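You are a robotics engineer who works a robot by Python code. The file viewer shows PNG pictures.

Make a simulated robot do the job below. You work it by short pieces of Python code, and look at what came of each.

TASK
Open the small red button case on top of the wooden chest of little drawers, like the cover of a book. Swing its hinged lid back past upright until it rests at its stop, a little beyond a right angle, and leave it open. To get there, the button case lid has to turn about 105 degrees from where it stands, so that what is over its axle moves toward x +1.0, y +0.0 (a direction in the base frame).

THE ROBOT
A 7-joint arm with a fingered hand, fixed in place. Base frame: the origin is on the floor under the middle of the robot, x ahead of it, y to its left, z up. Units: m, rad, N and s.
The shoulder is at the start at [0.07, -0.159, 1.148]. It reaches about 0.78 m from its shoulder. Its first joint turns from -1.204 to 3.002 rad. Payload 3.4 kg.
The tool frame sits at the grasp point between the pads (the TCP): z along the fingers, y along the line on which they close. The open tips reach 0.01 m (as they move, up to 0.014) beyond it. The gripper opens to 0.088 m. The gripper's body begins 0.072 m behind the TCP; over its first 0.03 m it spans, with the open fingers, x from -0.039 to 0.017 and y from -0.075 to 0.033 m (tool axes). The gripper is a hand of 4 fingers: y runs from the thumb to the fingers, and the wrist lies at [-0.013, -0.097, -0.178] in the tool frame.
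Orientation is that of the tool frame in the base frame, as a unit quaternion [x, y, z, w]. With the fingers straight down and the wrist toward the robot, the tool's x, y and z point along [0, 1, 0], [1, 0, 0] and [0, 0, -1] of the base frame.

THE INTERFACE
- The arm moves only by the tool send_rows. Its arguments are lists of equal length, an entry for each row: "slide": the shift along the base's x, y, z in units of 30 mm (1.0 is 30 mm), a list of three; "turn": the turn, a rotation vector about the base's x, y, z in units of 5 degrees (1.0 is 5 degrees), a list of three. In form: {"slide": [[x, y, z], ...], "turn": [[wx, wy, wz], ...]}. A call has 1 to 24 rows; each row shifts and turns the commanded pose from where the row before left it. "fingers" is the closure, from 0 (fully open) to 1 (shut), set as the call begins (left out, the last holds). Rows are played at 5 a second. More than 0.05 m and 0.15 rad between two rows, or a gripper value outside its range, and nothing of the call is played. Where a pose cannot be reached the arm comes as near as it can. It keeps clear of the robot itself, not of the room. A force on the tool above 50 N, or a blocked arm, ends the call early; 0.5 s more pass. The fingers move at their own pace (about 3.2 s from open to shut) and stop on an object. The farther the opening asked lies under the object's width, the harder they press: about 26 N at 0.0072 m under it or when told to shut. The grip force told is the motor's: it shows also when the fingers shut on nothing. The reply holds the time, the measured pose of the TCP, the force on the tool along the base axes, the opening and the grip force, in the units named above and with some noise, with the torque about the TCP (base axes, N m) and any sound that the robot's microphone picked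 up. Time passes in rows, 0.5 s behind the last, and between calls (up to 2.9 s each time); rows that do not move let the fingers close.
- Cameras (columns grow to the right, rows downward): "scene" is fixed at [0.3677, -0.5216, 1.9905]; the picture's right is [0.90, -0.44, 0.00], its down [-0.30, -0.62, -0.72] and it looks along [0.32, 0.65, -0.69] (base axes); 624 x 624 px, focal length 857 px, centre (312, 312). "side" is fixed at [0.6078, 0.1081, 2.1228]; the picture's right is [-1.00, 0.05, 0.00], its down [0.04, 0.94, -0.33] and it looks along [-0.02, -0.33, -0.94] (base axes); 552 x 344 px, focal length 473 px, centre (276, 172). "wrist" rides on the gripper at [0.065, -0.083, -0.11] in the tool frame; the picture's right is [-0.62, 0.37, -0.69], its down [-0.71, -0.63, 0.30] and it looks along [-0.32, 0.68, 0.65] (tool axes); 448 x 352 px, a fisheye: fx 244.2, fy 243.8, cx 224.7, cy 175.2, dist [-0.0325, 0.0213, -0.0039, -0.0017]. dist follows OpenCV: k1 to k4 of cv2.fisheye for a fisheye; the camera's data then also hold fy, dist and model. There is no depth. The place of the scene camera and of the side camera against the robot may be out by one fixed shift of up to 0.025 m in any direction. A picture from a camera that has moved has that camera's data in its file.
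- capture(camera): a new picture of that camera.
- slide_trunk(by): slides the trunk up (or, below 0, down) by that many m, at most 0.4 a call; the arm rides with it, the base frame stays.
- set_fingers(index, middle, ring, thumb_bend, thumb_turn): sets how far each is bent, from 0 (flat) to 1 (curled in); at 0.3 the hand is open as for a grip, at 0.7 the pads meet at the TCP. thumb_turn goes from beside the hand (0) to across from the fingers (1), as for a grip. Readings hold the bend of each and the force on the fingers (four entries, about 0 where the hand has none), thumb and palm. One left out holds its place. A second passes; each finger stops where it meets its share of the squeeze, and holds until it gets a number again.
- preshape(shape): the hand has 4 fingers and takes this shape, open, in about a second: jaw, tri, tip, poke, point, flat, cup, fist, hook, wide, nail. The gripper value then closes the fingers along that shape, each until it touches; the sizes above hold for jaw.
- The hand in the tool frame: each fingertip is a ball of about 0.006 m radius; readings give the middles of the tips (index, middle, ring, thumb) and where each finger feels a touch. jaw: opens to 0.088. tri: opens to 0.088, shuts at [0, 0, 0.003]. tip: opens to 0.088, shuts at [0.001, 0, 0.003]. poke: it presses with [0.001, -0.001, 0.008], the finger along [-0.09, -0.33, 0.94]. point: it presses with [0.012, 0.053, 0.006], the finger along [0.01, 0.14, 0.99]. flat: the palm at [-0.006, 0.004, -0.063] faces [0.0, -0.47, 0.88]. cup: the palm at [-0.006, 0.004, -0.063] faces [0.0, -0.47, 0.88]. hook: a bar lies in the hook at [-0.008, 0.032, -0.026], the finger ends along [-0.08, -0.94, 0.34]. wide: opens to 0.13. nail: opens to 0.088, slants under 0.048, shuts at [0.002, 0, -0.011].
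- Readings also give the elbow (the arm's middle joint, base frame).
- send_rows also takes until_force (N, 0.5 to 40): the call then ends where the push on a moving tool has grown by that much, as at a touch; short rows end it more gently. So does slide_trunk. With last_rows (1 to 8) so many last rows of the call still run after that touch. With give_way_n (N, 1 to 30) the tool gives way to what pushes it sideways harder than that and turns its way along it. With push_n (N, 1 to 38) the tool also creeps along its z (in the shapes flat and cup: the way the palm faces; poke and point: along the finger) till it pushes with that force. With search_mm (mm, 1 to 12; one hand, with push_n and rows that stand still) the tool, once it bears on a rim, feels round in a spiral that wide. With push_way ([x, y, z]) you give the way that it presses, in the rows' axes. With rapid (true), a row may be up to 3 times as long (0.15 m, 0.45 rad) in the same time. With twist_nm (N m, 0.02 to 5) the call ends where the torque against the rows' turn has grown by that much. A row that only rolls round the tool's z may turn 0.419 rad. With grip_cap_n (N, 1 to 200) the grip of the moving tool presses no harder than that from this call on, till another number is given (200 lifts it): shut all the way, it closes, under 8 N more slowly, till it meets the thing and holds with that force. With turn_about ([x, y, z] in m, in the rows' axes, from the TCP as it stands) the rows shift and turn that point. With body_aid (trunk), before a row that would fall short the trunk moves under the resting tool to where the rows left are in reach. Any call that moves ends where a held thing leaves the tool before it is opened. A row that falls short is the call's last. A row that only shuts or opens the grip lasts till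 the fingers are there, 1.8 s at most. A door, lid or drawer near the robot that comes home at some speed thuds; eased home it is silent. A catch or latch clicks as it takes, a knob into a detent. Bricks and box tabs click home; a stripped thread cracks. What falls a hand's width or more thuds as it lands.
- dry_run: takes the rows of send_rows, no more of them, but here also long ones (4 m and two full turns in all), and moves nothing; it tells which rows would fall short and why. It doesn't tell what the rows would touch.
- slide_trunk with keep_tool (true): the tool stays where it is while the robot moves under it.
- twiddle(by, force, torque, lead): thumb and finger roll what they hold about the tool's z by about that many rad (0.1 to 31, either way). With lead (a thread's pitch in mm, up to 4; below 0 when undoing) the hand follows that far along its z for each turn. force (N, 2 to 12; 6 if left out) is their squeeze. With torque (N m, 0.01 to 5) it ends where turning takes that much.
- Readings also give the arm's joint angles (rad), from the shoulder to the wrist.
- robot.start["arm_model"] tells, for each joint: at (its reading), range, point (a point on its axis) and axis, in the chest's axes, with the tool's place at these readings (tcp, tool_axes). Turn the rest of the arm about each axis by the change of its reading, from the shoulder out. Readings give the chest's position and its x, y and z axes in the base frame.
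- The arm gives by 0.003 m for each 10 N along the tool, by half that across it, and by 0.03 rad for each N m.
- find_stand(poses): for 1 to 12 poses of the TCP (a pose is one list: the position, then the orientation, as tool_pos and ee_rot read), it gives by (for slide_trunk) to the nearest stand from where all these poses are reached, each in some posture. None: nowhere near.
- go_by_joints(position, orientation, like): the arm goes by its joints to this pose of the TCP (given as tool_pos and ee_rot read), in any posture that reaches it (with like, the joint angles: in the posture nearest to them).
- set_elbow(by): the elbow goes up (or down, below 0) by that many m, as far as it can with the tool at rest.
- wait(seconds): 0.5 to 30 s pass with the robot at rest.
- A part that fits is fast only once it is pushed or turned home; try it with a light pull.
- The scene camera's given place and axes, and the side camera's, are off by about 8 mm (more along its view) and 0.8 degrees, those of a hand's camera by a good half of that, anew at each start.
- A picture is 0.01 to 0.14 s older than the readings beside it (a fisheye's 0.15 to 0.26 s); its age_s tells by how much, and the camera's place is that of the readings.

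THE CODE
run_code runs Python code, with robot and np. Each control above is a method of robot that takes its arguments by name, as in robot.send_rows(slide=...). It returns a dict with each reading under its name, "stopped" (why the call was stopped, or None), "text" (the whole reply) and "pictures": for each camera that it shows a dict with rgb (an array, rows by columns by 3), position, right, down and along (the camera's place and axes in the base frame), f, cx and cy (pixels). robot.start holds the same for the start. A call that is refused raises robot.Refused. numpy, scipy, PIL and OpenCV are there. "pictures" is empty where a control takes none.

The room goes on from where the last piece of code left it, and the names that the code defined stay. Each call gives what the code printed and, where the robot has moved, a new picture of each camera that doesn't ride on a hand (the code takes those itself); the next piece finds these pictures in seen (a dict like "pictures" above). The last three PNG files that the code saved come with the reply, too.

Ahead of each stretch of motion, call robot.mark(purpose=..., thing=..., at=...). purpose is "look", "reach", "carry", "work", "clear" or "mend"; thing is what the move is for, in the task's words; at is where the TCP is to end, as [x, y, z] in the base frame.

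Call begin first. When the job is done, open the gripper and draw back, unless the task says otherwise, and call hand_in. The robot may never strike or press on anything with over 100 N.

Request:
begin()

```text
The code runs in /workdir/runs/start0.
t: 0.0
tool_pos: [0.3609, -0.1661, 1.4918]
ee_rot: [0.707, 0.707, 0.002, 0.001]
ft_force: [0.3, 0.0, 0.1]
ft_torque: [-0.02, 0.01, 0.01]
gripper_width: 0.0879
gripper_force: 0.0
shape: jaw
bend: [0.3, 0.3, 0.3, 0.3, 0.97]
finger forces: [0.0, 0.0, 0.0, 0.0, 0.1, 0.0]
fingertips: [[0.0045, 0.0488, 0.0018], [-0.0085, 0.0503, 0.0031], [-0.0226, 0.0503, 0.0001], [0.0002, -0.0498, 0.0012]]
joint angles: [2.953, 0.346, 1.079, 0.689, -0.974, -1.97, 0.291]
elbow: [0.1354, -0.2279, 1.4105]
trunk travel left (down, up): [-0.77, 0.07]
chest position: [0.0005, -0.0014, 1.147]
chest axes: [[1.0, 0.0004, -0.0001], [-0.0004, 1.0, 0.001], [0.0001, -0.001, 1.0]]
at 0 s; pictures: scene, side
```

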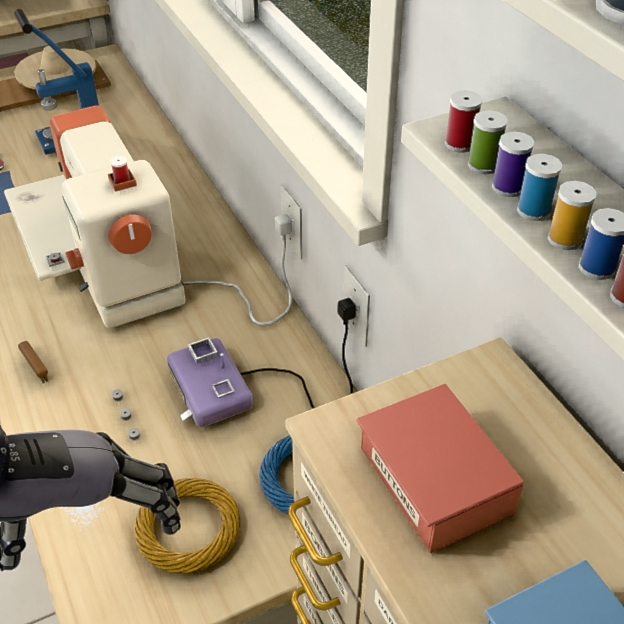

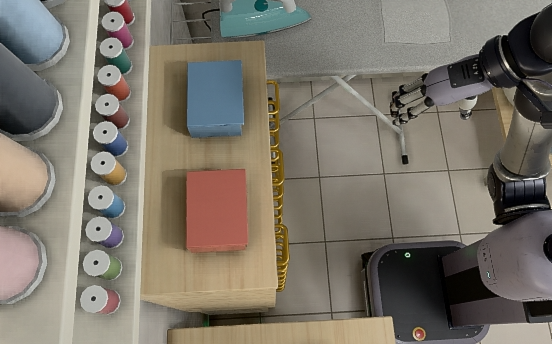

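```python
from PIL import Image
import cv2
S=robot.start
print(S.keys())
print(S['arm_model'])
for k,p in S['pictures'].items():
    print(k,{a:b for a,b in p.items() if a!='rgb'})
def crop(p,box,s,name):
    im=Image.fromarray(np.asarray(p['rgb']).astype(np.uint8)).crop(box)
    im=im.resize((im.width*s,im.height*s),Image.BICUBIC); im.save(name)
crop(S['pictures']['scene'],(340,365,540,565),5,'a.png')
crop(S['pictures']['side'],(160,150,280,270),8,'b.png')
w=robot.capture(camera='wrist')
print(w.keys()); print({a:b for a,b in w['pictures']['wrist'].items() if a!='rgb'})
crop(w['pictures']['wrist'],(0,0,448,352),2,'c.png')
```

```text
dict_keys(['stopped', 'text', 't', 'tool_pos', 'ee_rot', 'ft_force', 'ft_torque', 'gripper_width', 'gripper_force', 'shape', 'bend', 'finger forces', 'fingertips', 'joint angles', 'elbow', 'trunk travel left (down, up)', 'chest position', 'chest axes', 'pictures', 'arm_model'])
{'at': [2.9524, 0.34627, 1.07774, 0.68941, -0.97424, -1.96995, 0.29217], 'range': [[-1.15192, 2.96706], [-0.40143, 2.56563], [-2.56563, 2.56563], [0.03491, 2.51327], [-2.86234, 2.86234], [-2.00713, 2.00713], [-3.00197, 3.00197]], 'point': [[0.0699, -0.0909, 0.0004], [0.0699, -0.1576, 0.0004], [0.0848, -0.186, 0.078], [0.1343, -0.2286, 0.2648], [0.1698, -0.2281, 0.3559], [0.2628, -0.1752, 0.5234], [0.2961, -0.1752, 0.4796]], 'axis': [[0.0, -1.0, 0.001], [0.9822, -0.0002, -0.1881], [0.1769, -0.3384, 0.9242], [-0.835, 0.4455, 0.323], [0.468, 0.2662, 0.8427], [0.2295, -0.9574, 0.1749], [0.6044, -0.0007, -0.7967]], 'slides': [False, False, False, False, False, False, False], 'tcp': [0.3603, -0.1627, 0.3459], 'tool_axes': [[-0.0001, 1.0, -0.0009], [1.0, 0.0001, 0.0032], [0.0032, -0.0009, -1.0]]}
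scene {'position': array([ 0.3677, -0.5216,  1.9905]), 'right': array([ 0.8985, -0.4389,  0.    ]), 'down': array([-0.3049, -0.6242, -0.7193]), 'along': array([ 0.3157,  0.6463, -0.6947]), 'f': 857.2, 'cx': 312.0, 'cy': 312.0, 'age_s': 0.054}
wrist {'position': array([ 0.2785, -0.1007,  1.6025]), 'right': array([ 0.3661, -0.6192,  0.6946]), 'down': array([-0.6274, -0.7155, -0.3072]), 'along': array([ 0.6872, -0.3235, -0.6505]), 'f': 244.2, 'cx': 224.7, 'cy': 175.2, 'fy': 243.8, 'dist': array([-0.0325,  0.0213, -0.0039, -0.0017]), 'model': 'fisheye', 'age_s': 0.167}
side {'position': array([0.6078, 0.1081, 2.1228]), 'right': array([-0.9989,  0.0466,  0.    ]), 'down': array([ 0.044 ,  0.9421, -0.3324]), 'along': array([-0.0155, -0.3321, -0.9431]), 'f': 472.6, 'cx': 276.0, 'cy': 172.0, 'age_s': 0.033}
dict_keys(['stopped', 'text', 'taken', 'pictures'])
{'position': array([ 0.2785, -0.1007,  1.6025]), 'right': array([ 0.3661, -0.6192,  0.6946]), 'down': array([-0.6274, -0.7155, -0.3072]), 'along': array([ 0.6872, -0.3235, -0.6505]), 'f': 244.2, 'cx': 224.7, 'cy': 175.2, 'fy': 243.8, 'dist': array([-0.0325,  0.0213, -0.0039, -0.0017]), 'model': 'fisheye', 'age_s': 0.167}
at 0 s; pictures: a.png, b.png, c.png
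```

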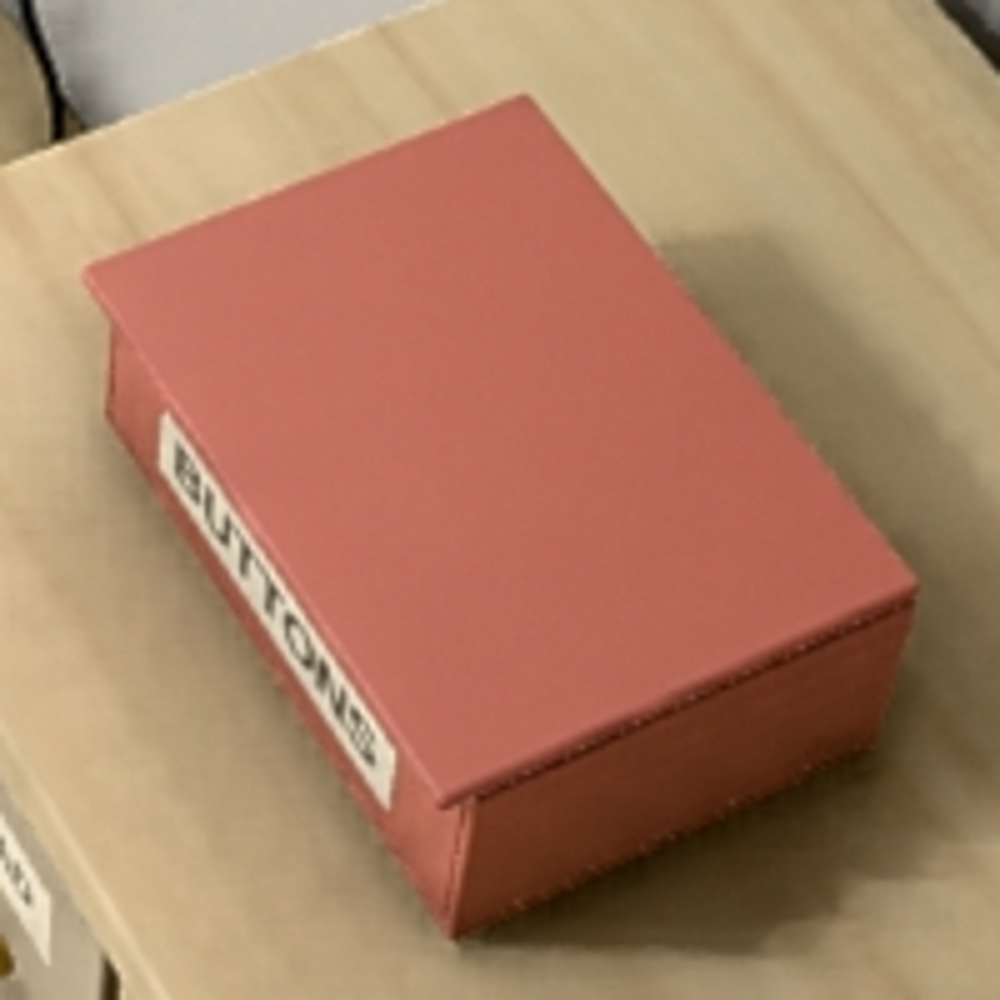

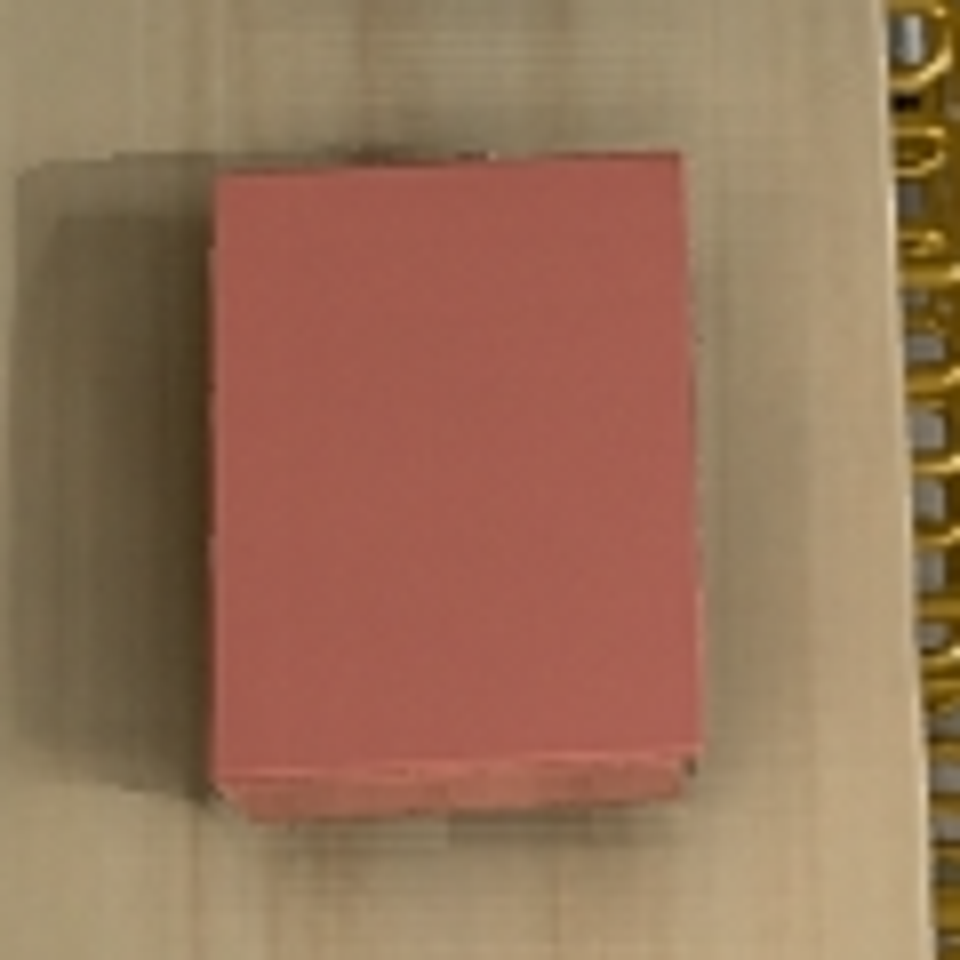

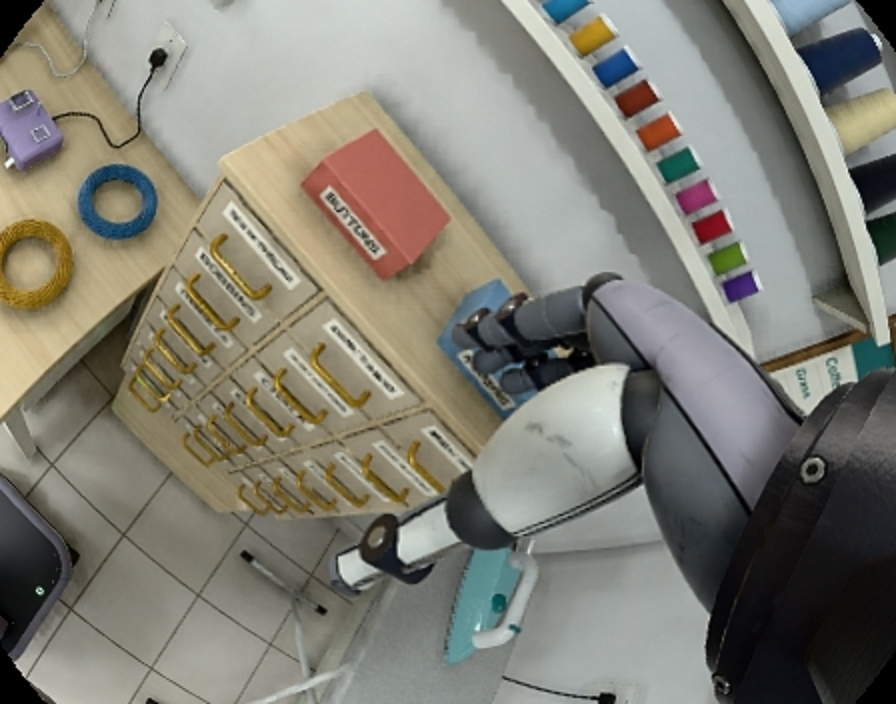

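```python
W0=w['pictures']['wrist']
crop(W0,(140,55,240,155),9,'c.png')
def ray(p,u,v):
    if p.get('model')=='fisheye':
        K=np.array([[p['f'],0,p['cx']],[0,p['fy'],p['cy']],[0,0,1]])
        x,y=cv2.fisheye.undistortPoints(np.array([[[u,v]]],float),K,np.array(p['dist'],float))[0,0]
    else:
        x=(u-p['cx'])/p['f']; y=(v-p['cy'])/p['f']
    d=x*np.array(p['right'])+y*np.array(p['down'])+np.array(p['along'])
    return np.array(p['position']),d/np.linalg.norm(d)
def proj(p,X):
    X=np.atleast_2d(X)-np.array(p['position'])
    c=np.stack([X@p['right'],X@p['down'],X@p['along']],1)
    if p.get('model')=='fisheye':
        r=np.hypot(c[:,0],c[:,1]); th=np.arctan2(r,c[:,2]); k=p['dist']
        td=th*(1+k[0]*th**2+k[1]*th**4+k[2]*th**6+k[3]*th**8)
        return np.stack([p['cx']+p['f']*td*c[:,0]/r,p['cy']+p['fy']*td*c[:,1]/r],1)
    return np.stack([p['cx']+p['f']*c[:,0]/c[:,2],p['cy']+p['f']*c[:,1]/c[:,2]],1)
def tri(rs):
    A=np.zeros((3,3));b=np.zeros(3)
    for o,d in rs:
        M=np.eye(3)-np.outer(d,d);A+=M;b+=M@o
    X=np.linalg.solve(A,b)
    return X,[np.linalg.norm(np.cross(X-o,d)) for o,d in rs]
np.set_printoptions(precision=4,suppress=True)
SC=S['pictures']['scene'];SD=S['pictures']['side']
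sc={'FL':(82,272),'BL':(527,94),'BR':(919,583),'FR':(440,797)}
sd={'FL':(703,748),'BL':(217,776),'BR':(217,175),'FR':(683,152)}
for k in sc:
    a=ray(SC,340+sc[k][0]/5-.5,365+sc[k][1]/5-.5); b=ray(SD,160+sd[k][0]/8-.5,150+sd[k][1]/8-.5)
    print(k,tri([a,b]))
crop(SC,(0,410,200,590),5,'a.png')
crop(SD,(375,45,495,145),8,'b.png')
```

```text
FL (array([ 0.6489, -0.0494,  1.3117]), [np.float64(0.0011224390186242873), np.float64(0.0011224390186241845)])
BL (array([ 0.7543, -0.0484,  1.3121]), [np.float64(0.0003403080376077815), np.float64(0.0003403080376078878)])
BR (array([ 0.7557, -0.1855,  1.3123]), [np.float64(0.0012312122261986802), np.float64(0.0012312122261982571)])
FR (array([ 0.6496, -0.1859,  1.313 ]), [np.float64(0.0013126081248402363), np.float64(0.0013126081248401645)])
at 0 s; pictures: c.png, a.png, b.png
```

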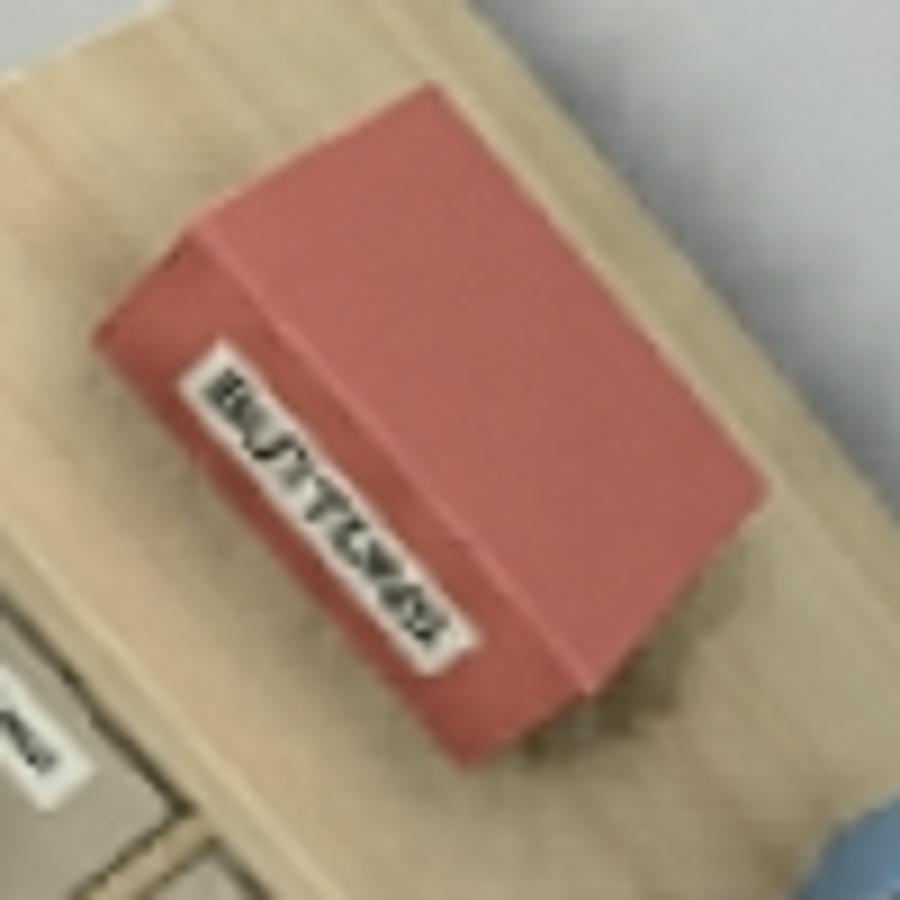

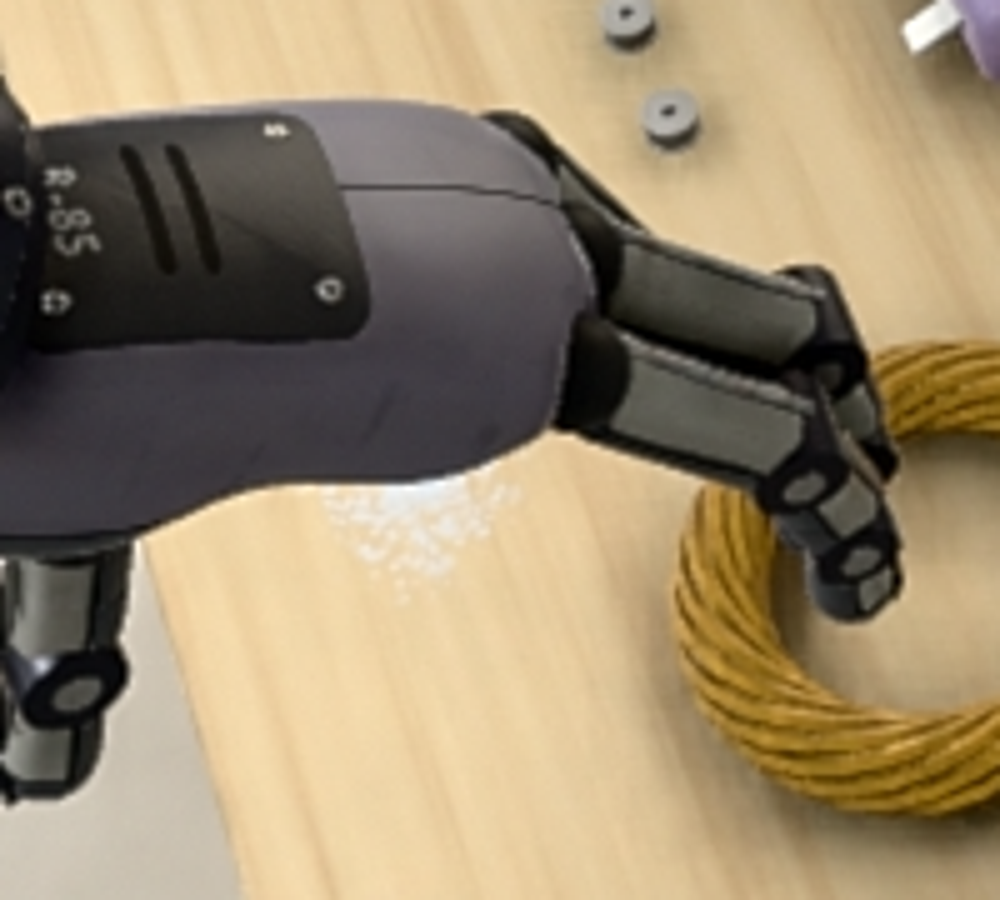

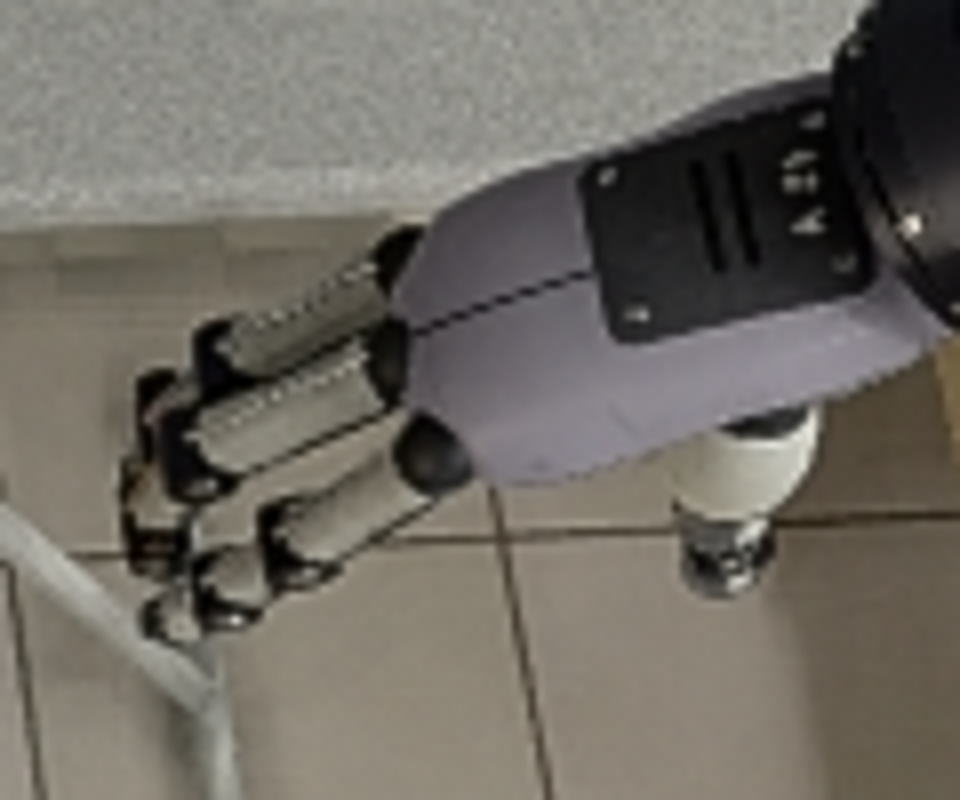

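```python
from scipy.spatial.transform import Rotation as Rot
from PIL import ImageDraw
wr={'FL':(195,220),'BL':(433,82),'BR':(769,484),'FR':(587,692)}
for k in sc:
    a=ray(SC,340+sc[k][0]/5-.5,365+sc[k][1]/5-.5); b=ray(SD,160+sd[k][0]/8-.5,150+sd[k][1]/8-.5)
    c=ray(W0,140+wr[k][0]/9-.5,55+wr[k][1]/9-.5)
    X,_=tri([a,b]); o,d=c
    print(k,X,'to wrist ray',o+d*((X-o)@d)-X, d)
R0=Rot.from_quat(S['ee_rot']).as_matrix(); P0=np.array(S['tool_pos'])
tips=P0+np.array(S['fingertips'])@R0.T
print(tips)
def over(p,box,s,name,pts,lines=()):
    im=Image.fromarray(np.asarray(p['rgb']).astype(np.uint8)).crop(box)
    im=im.resize((im.width*s,im.height*s),Image.BICUBIC); d=ImageDraw.Draw(im)
    f=lambda X:(proj(p,X)+.5-np.array(box[:2]))*s
    if len(pts):
        for u,v in f(pts): d.ellipse([u-4,v-4,u+4,v+4],outline=(0,255,0),width=2)
    for a,b in lines:
        q=f(np.linspace(a,b,12)); d.line([tuple(x) for x in q],fill=(0,255,255),width=1)
    im.save(name)
over(SC,(0,410,200,590),5,'a.png',tips)
over(SD,(375,45,495,145),8,'b.png',tips)
over(W0,(140,120,340,320),5,'c.png',tips)
```

```text
FL [ 0.6489 -0.0494  1.3117] to wrist ray [-0.0114  0.016  -0.0101] [ 0.7586  0.1422 -0.6358]
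BL [ 0.7543 -0.0484  1.3121] to wrist ray [-0.0104  0.0158 -0.0125] [ 0.8319  0.1217 -0.5414]
BR [ 0.7557 -0.1855  1.3123] to wrist ray [-0.0076  0.0184 -0.0156] [ 0.8322 -0.1176 -0.5419]
FR [ 0.6496 -0.1859  1.313 ] to wrist ray [-0.01    0.0188 -0.0159] [ 0.7562 -0.1389 -0.6394]
[[ 0.4097 -0.1616  1.4902]
 [ 0.4112 -0.1746  1.4889]
 [ 0.4112 -0.1887  1.4919]
 [ 0.3111 -0.1659  1.4904]]
at 0 s; pictures: a.png, b.png, c.png
```

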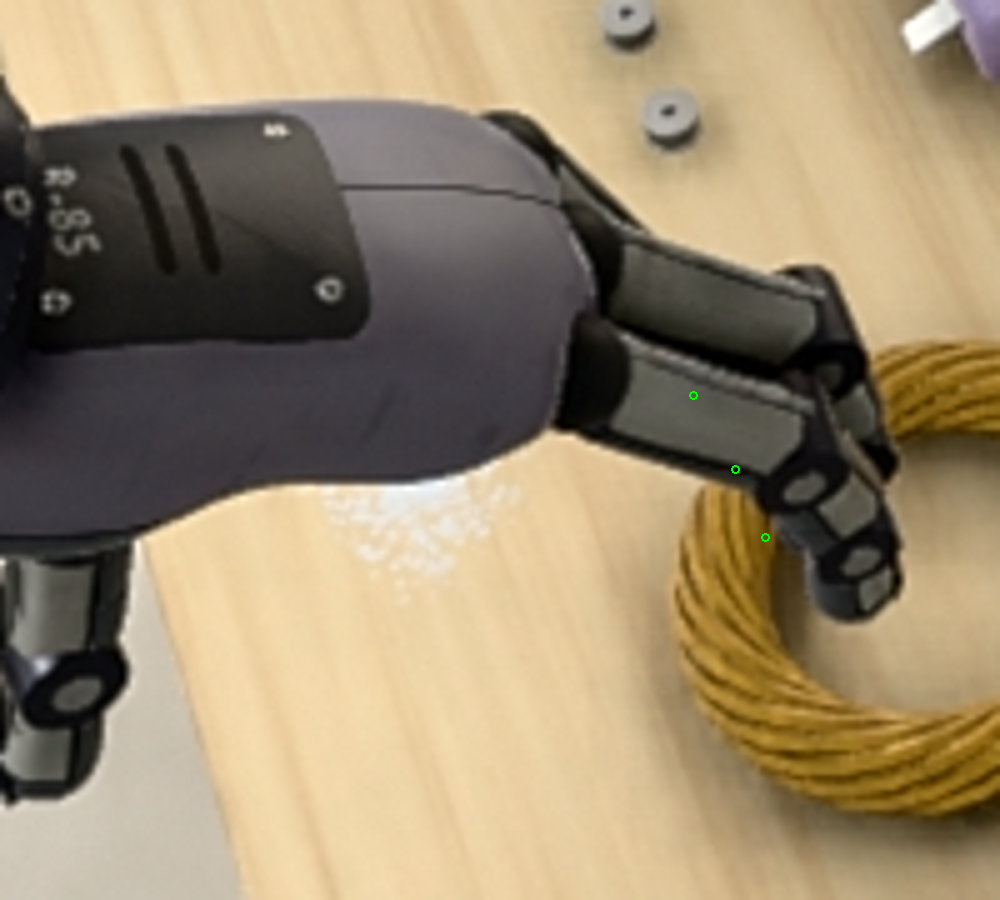

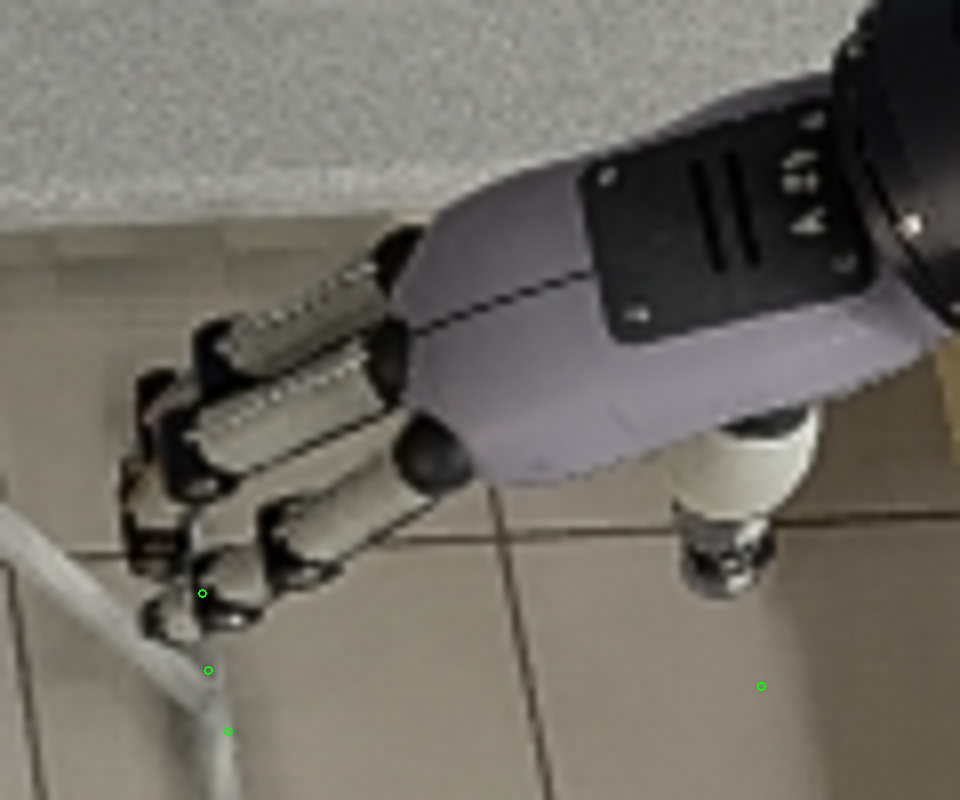

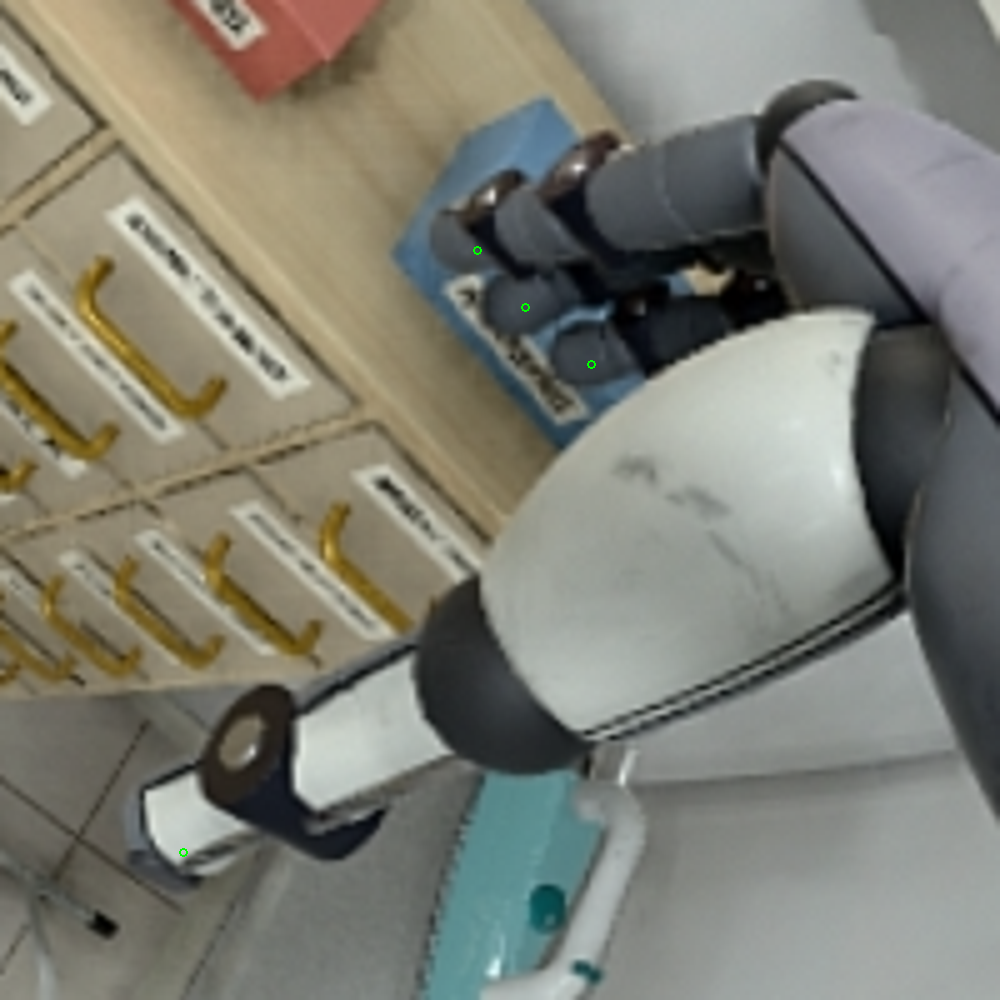

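```python
from scipy.optimize import least_squares
def cpx(box,s,uv): return np.array([box[0]+uv[0]/s-.5,box[1]+uv[1]/s-.5])
def adj(p,dp,dr):
    q=dict(p); Rm=Rot.from_rotvec(dr).as_matrix()
    q['position']=np.array(p['position'])+dp
    for k in('right','down','along'): q[k]=Rm@np.array(p[k])
    return q
def adjw(p,dp,dr):
    A=np.stack([p['right'],p['down'],p['along']],1)
    return adj(p,A@dp,A@dr)
def boxpts(b):
    xf,yc,zt,L,Wd,yaw,H,ov=b
    Rz=Rot.from_rotvec([0,0,yaw]).as_matrix(); o=np.array([xf,yc,zt])
    d={'FL':(0,Wd/2,0),'FR':(0,-Wd/2,0),'BL':(L,Wd/2,0),'BR':(L,-Wd/2,0),
       'fl':(ov,Wd/2,-H),'fr':(ov,-Wd/2,-H),'bl':(L,Wd/2,-H),'br':(L,-Wd/2,-H)}
    return {k:o+Rz@np.array(v) for k,v in d.items()}
obs=[]
sc.update(fl=(107,414),fr=(453,939),br=(876,748)); sd.update(fl=(679,797),bl=(247,823)); wr.update(fl=(92,342),fr=(468,772))
for k,v in sc.items(): obs.append(('sc',SC,k,cpx((340,365),5,v),.5))
for k,v in sd.items(): obs.append(('sd',SD,k,cpx((160,150),8,v),.5))
for k,v in wr.items(): obs.append(('w',W0,k,cpx((140,55),9,v),.5))
obs+=[('sc',SC,tips[2],cpx((0,410),5,(845,583)),1.5),('sd',SD,tips[0],cpx((375,45),8,(175,618)),1.),('sd',SD,tips[3],cpx((375,45),8,(718,565)),1.),
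 ('w',W0,tips[0],cpx((140,120),5,(464,240)),1.),('w',W0,tips[1],cpx((140,120),5,(516,301)),1.),('w',W0,tips[2],cpx((140,120),5,(582,355)),1.),('w',W0,tips[3],cpx((140,120),5,(175,835)),2.5)]
def cams(x,kind,p):
    if kind=='sc': return adj(p,x[8:11]+x[11:14],x[14:17])
    if kind=='sd': return adj(p,x[8:11]+x[17:20],x[20:23])
    return adjw(p,x[23:26],x[26:29])
sig=np.array([.013]*3+[.005]*3+[.008]*3+[.005]*3+[.008]*3+[.003]*3+[.005]*3)
def res(x):
    B=boxpts(x[:8]); r=[]
    for kind,p,k,uv,s in obs:
        X=B[k] if isinstance(k,str) else k
        r+=list((proj(cams(x,kind,p),X)[0]-uv)/s)
    return np.r_[r,x[8:]/sig]
def fit():
    x0=np.r_[.64,-.1,1.3,.106,.137,0,.05,.006,np.zeros(21)]
    f=least_squares(res,x0,x_scale=.01); C=np.linalg.inv(f.jac.T@f.jac)
    print('box',f.x[:8],'\nsd ',np.sqrt(np.diag(C))[:8],'\ncam',f.x[8:],'cost',f.cost)
    return f
F=fit(); X=F.x; print(F.fun.round(1))
SCc=cams(X,'sc',SC);SDc=cams(X,'sd',SD);W0c=cams(X,'w',W0)
def onz(p,u,v,z):
    o,d=ray(p,u,v); return o+d*(z-o[2])/d[2]
ztop=X[2]-X[6]
print('chest',onz(SCc,286,419,ztop),onz(SCc,502,337,ztop),onz(SDc,276,289,ztop),onz(SDc,265,41,ztop))
print('blue',tri([ray(SCc,586,561),ray(SDc,187,125)]),tri([ray(SCc,487,608),ray(SDc,243,123)]))
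print('red spool top',tri([ray(SCc,465,99),ray(SDc,94,298)]))
crop(SC,(380,0,624,340),3,'a.png');crop(SD,(0,150,200,344),5,'b.png');crop(W0,(230,0,448,220),4,'c.png')
```

```text
box [ 0.6386 -0.1003  1.3026  0.1048  0.1357  0.001   0.0535  0.0084] 
sd  [0.0028 0.0013 0.0029 0.0012 0.0014 0.0046 0.0009 0.0006] 
cam [-0.0049  0.0169 -0.0158  0.0002  0.0033 -0.0013  0.0021  0.0029 -0.0007
 -0.0009 -0.0008 -0.0011 -0.0005  0.0053 -0.0058  0.0013  0.0018 -0.0028
  0.0037  0.0015  0.0015] cost 16.7243652189642
[-0.1 -1.1  0.1 -0.1  0.3  0.5  0.   1.5  0.7  1.3 -0.2 -0.  -0.8 -1.8
  0.   0.5 -1.4 -0.1  0.1  0.4  0.   0.5 -0.2 -0.1  1.4 -1.  -0.8 -0.2
 -0.4  0.1  0.6  0.9  2.  -0.4 -0.5 -0.5 -0.8 -0.4 -0.  -0.8  0.4 -0.6
 -0.1  0.2  0.6  0.6 -0.3 -0.2 -0.4  0.3  0.  -0.3 -0.4  1.3 -1.2  0.
  0.7 -0.3  0.3  0.4 -0.1 -0.2 -0.2 -0.2 -0.1  0.7 -0.7  0.4  0.6 -0.9
  0.7  0.3  0.3]
chest [0.5926 0.0373 1.2491] [0.8731 0.0367 1.2491] [0.5931 0.0411 1.2491] [ 0.5895 -0.4749  1.2491]
blue (array([ 0.7432, -0.2598,  1.303 ]), [np.float64(0.0007059137717310816), np.float64(0.0007059137717311234)]) (array([ 0.6397, -0.2584,  1.305 ]), [np.float64(0.0004782960472205142), np.float64(0.00047829604722049364)])
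red spool top (array([0.7983, 0.0709, 1.5653]), [np.float64(0.0002636103798621756), np.float64(0.0002636103798621978)])
at 0 s; pictures: a.png, b.png, c.png
```

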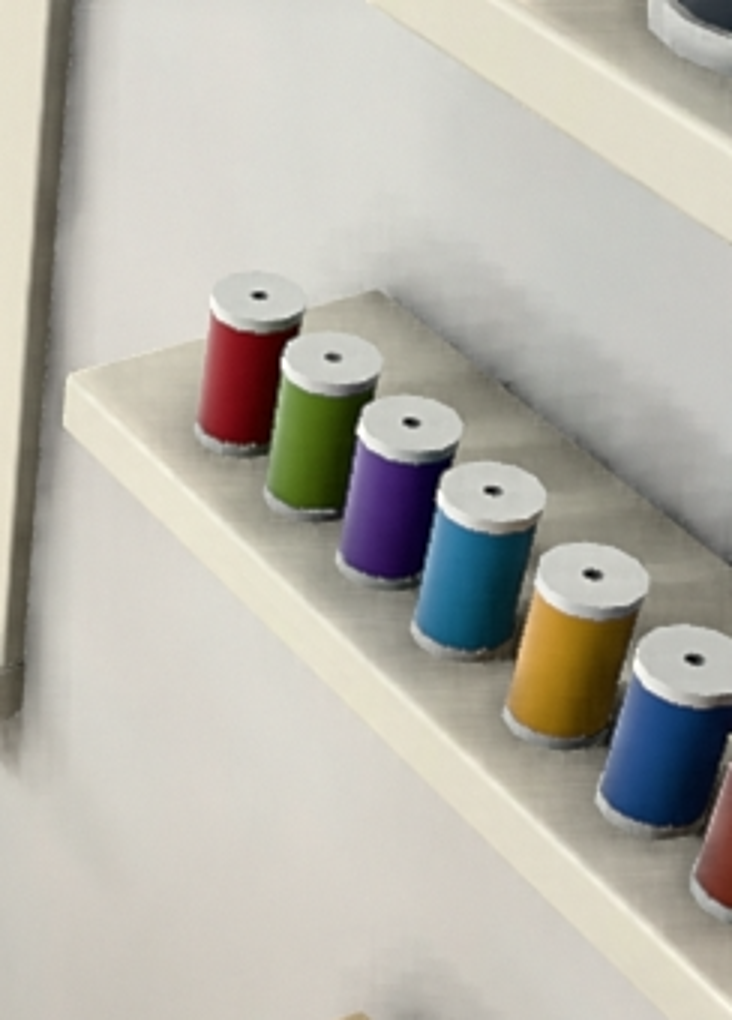

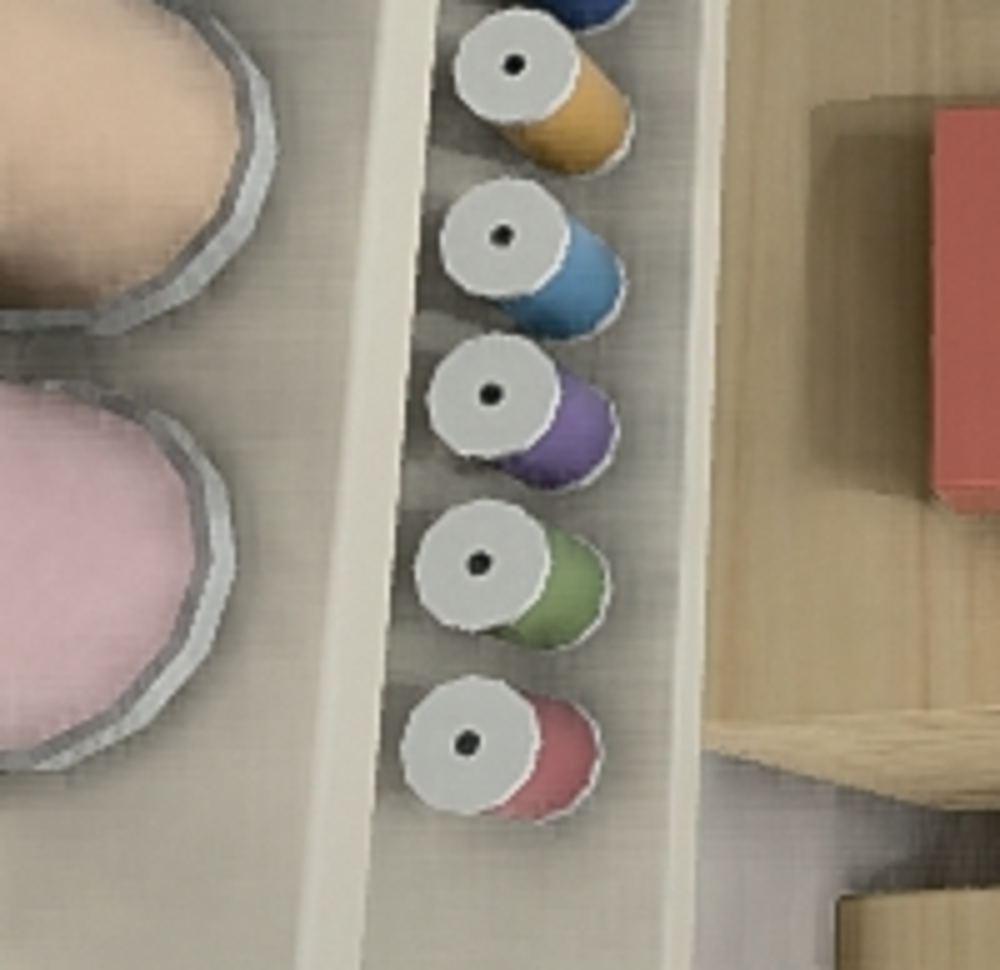

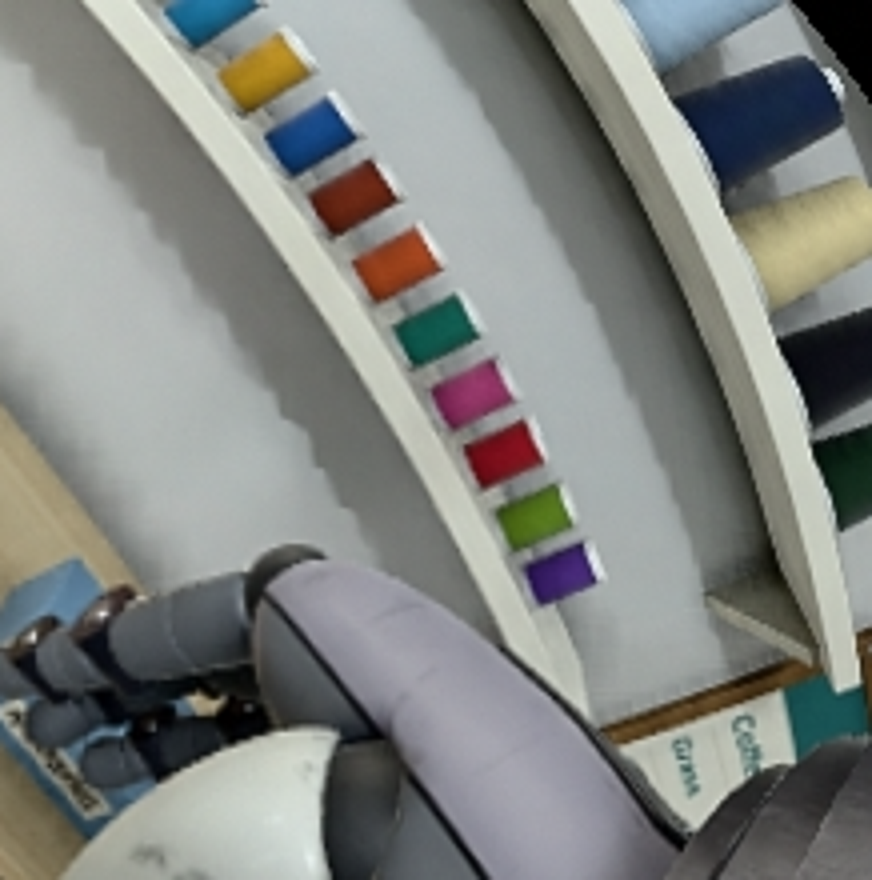

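```python
Rdown=np.array([[0,1,0],[1,0,0],[0,0,-1.]]).T
def Rp(deg,yaw=0): return Rot.from_rotvec([0,0,np.radians(yaw)]).as_matrix()@Rot.from_rotvec([0,-np.radians(deg),0]).as_matrix()@Rdown
def rows(poses,p0,R0_):
    sl=[];tu=[]
    for p,Rm in poses:
        sl.append(((p-p0)/.03).tolist()); tu.append((np.degrees(Rot.from_matrix(Rm@R0_.T).as_rotvec())/5).tolist()); p0,R0_=p,Rm
    return dict(slide=sl,turn=tu)
tipT=np.array([-.009,.089,-.016])
def pose(tip,deg,yaw=0):
    Rm=Rp(deg,yaw); return np.array(tip)-Rm@tipT,Rm
hx,hz=.7434,1.300
ps=[pose([.61,-.10,1.288],15),pose([.639,-.10,1.288],15)]
for a in (10,30,50,70,90,101):
    t=np.radians(a); ps.append(pose([hx-.092*np.cos(t),-.10,hz+.092*np.sin(t)],15+20*a/101))
for p,_ in ps: print(p)
print(robot.dry_run(**rows(ps,P0,R0))['text'])
```

```text
[ 0.5282 -0.091   1.2495]
[ 0.5572 -0.091   1.2495]
[ 0.5724 -0.091   1.2747]
[ 0.5863 -0.091   1.2992]
[ 0.6103 -0.091   1.3185]
[ 0.6417 -0.091   1.3295]
[ 0.6773 -0.091   1.3303]
[ 0.6972 -0.091   1.3262]
every row is in reach
fingertips at the last pose, as now bent (base frame): [[0.738, -0.084, 1.354], [0.739, -0.098, 1.354], [0.738, -0.112, 1.356], [0.656, -0.089, 1.298]]
at 0 s; pictures: scene, side
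```

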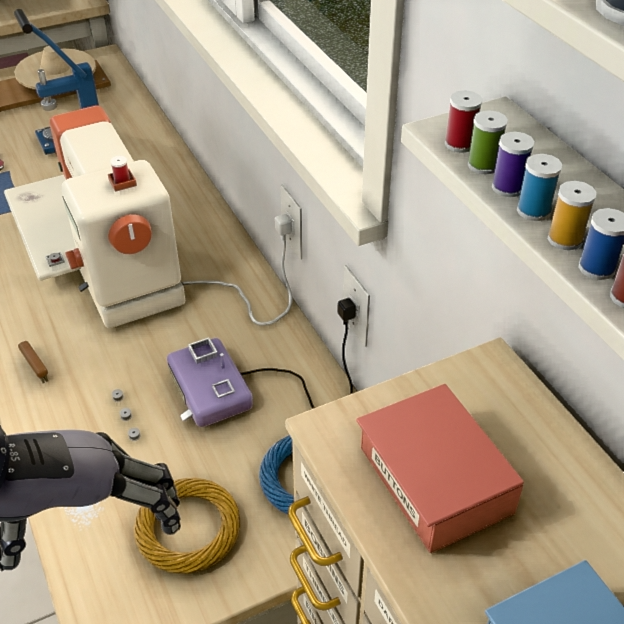

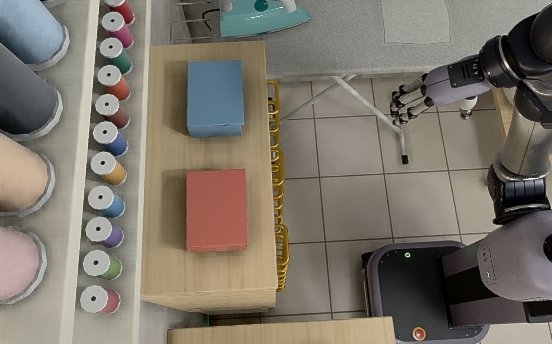

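```python
robot.mark(purpose='reach',thing='button case lid',at=[0.557,-0.091,1.25])
r=robot.preshape(shape='flat'); print(r['text'])
W1=robot.capture(camera='wrist')['pictures']['wrist']
def tipsof(r): return np.array(r['tool_pos'])+np.array(r['fingertips'])@Rot.from_quat(r['ee_rot']).as_matrix().T
r1=r
over(cams(X,'w',W1),(0,0,448,352),2,'c.png',tipsof(r))
```

```text
t: 0.9
tool_pos: [0.3604, -0.1665, 1.4914]
ee_rot: [0.707, 0.707, 0.002, 0.001]
ft_force: [0.5, 0.0, -0.3]
ft_torque: [-0.01, 0.01, 0.02]
gripper_width: 0.0
gripper_force: 0.1
shape: flat
bend: [0.03, 0.02, 0.04, 0.34, 0.2]
finger forces: [0.0, 0.0, 0.1, 0.0, 0.0, 0.1]
fingertips: [[0.0089, 0.0775, -0.0151], [-0.0092, 0.0873, -0.0135], [-0.0266, 0.0792, -0.0172], [0.0413, 0.0425, -0.0371]]
joint angles: [2.955, 0.351, 1.079, 0.696, -0.974, -1.969, 0.297]
elbow: [0.1331, -0.2297, 1.4123]
trunk travel left (down, up): [-0.77, 0.07]
chest position: [0.0005, -0.0014, 1.147]
chest axes: [[1.0, -0.0001, -0.0001], [0.0001, 1.0, 0.0011], [0.0001, -0.0011, 1.0]]
at 1 s; pictures: scene, side, c.png
```

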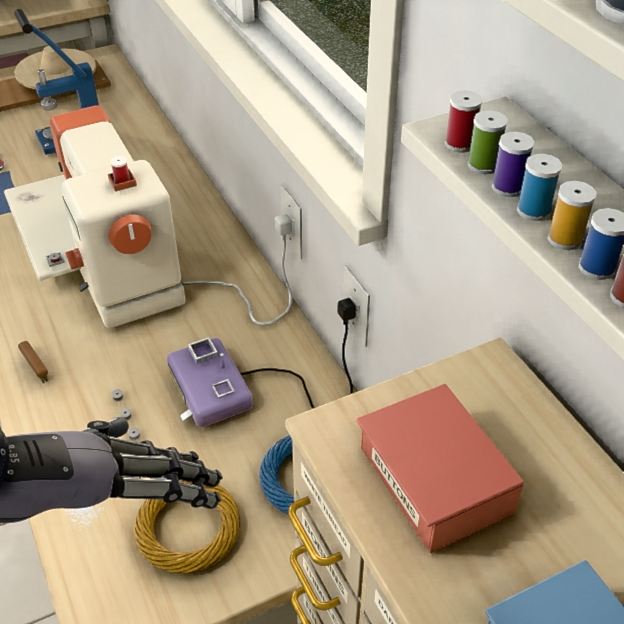

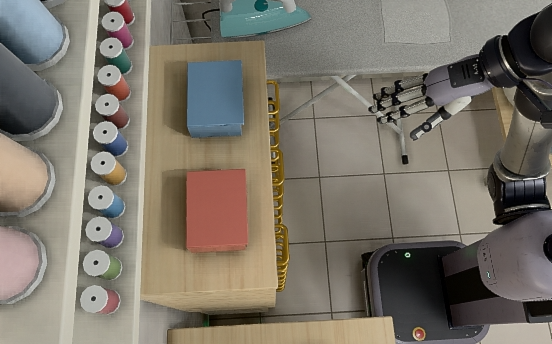

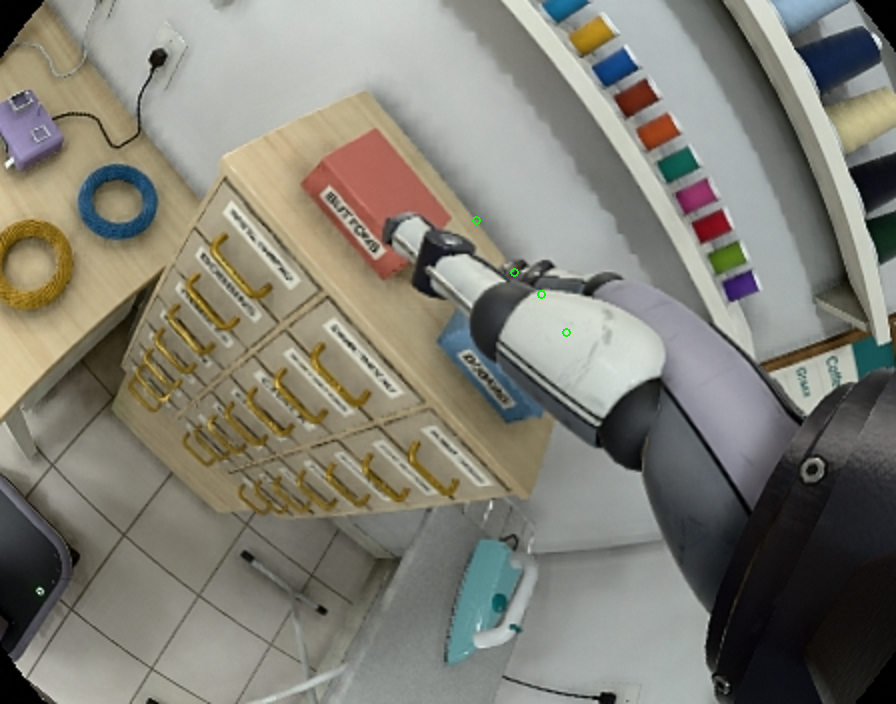

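```python
tipT=np.array([-.0092,.088,-.015])
def smooth(n):
    s=np.linspace(0,1,n+1)[1:]; return s*s*(3-2*s)
cmd=(np.array(r['tool_pos']),Rot.from_quat(r['ee_rot']).as_matrix())
t0=cmd[0]+cmd[1]@tipT; t1=np.array([.615,-.100,1.286]); tc=np.array([.53,-.105,1.30])
ps=[pose((1-s)**2*t0+2*s*(1-s)*tc+s*s*t1,18*s) for s in smooth(14)]
rw=rows(ps,*cmd); print(np.linalg.norm(rw['slide'],axis=1).max()*.03)
r=robot.send_rows(**rw); cmd=ps[-1]; print(r['text']); print(tipsof(r),cmd[0])
r2=r
W2=robot.capture(camera='wrist')['pictures']['wrist']
SC2=robot.capture(camera='scene')['pictures']['scene'];SD2=robot.capture(camera='side')['pictures']['side']
B=boxpts(X[:8]); pts=np.vstack([tipsof(r),list(B.values())])
over(cams(X,'w',W2),(120,0,380,260),4,'c.png',pts)
over(cams(X,'sc',SC2),(280,365,540,565),4,'a.png',pts)
over(cams(X,'sd',SD2),(175,155,315,265),7,'b.png',pts)
```

```text
0.03747790615665976
t: 4.8
tool_pos: [0.5357, -0.0881, 1.2468]
ee_rot: [0.7, 0.697, 0.11, 0.111]
ft_force: [-0.1, 0.7, -0.4]
ft_torque: [-0.01, 0.03, 0.01]
gripper_width: 0.0
gripper_force: 0.1
shape: flat
bend: [0.0, 0.0, 0.0, 0.7, 0.0]
finger forces: [0.0, 0.0, 0.0, 0.0, 0.0, 0.1]
fingertips: [[0.0096, 0.082, -0.0214], [-0.0088, 0.0891, -0.016], [-0.0276, 0.0821, -0.0201], [0.0335, 0.0476, -0.0391]]
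joint angles: [2.524, 0.728, 1.182, 1.792, -1.67, -1.192, 1.087]
elbow: [0.2078, -0.3254, 1.3261]
joints allow a turn about the tool's z of: [2.094, -2.269]
trunk travel left (down, up): [-0.77, 0.07]
chest position: [0.0009, -0.0014, 1.1468]
chest axes: [[1.0, 0.0, -0.0005], [0.0, 1.0, 0.0011], [0.0005, -0.0011, 1.0]]
[[ 0.6071 -0.0788  1.2925]
 [ 0.6155 -0.0972  1.2895]
 [ 0.6075 -0.116   1.2913]
 [ 0.5691 -0.0547  1.2987]] [ 0.5359 -0.0908  1.2445]
at 5 s; pictures: scene, side, c.png, a.png, b.png
```

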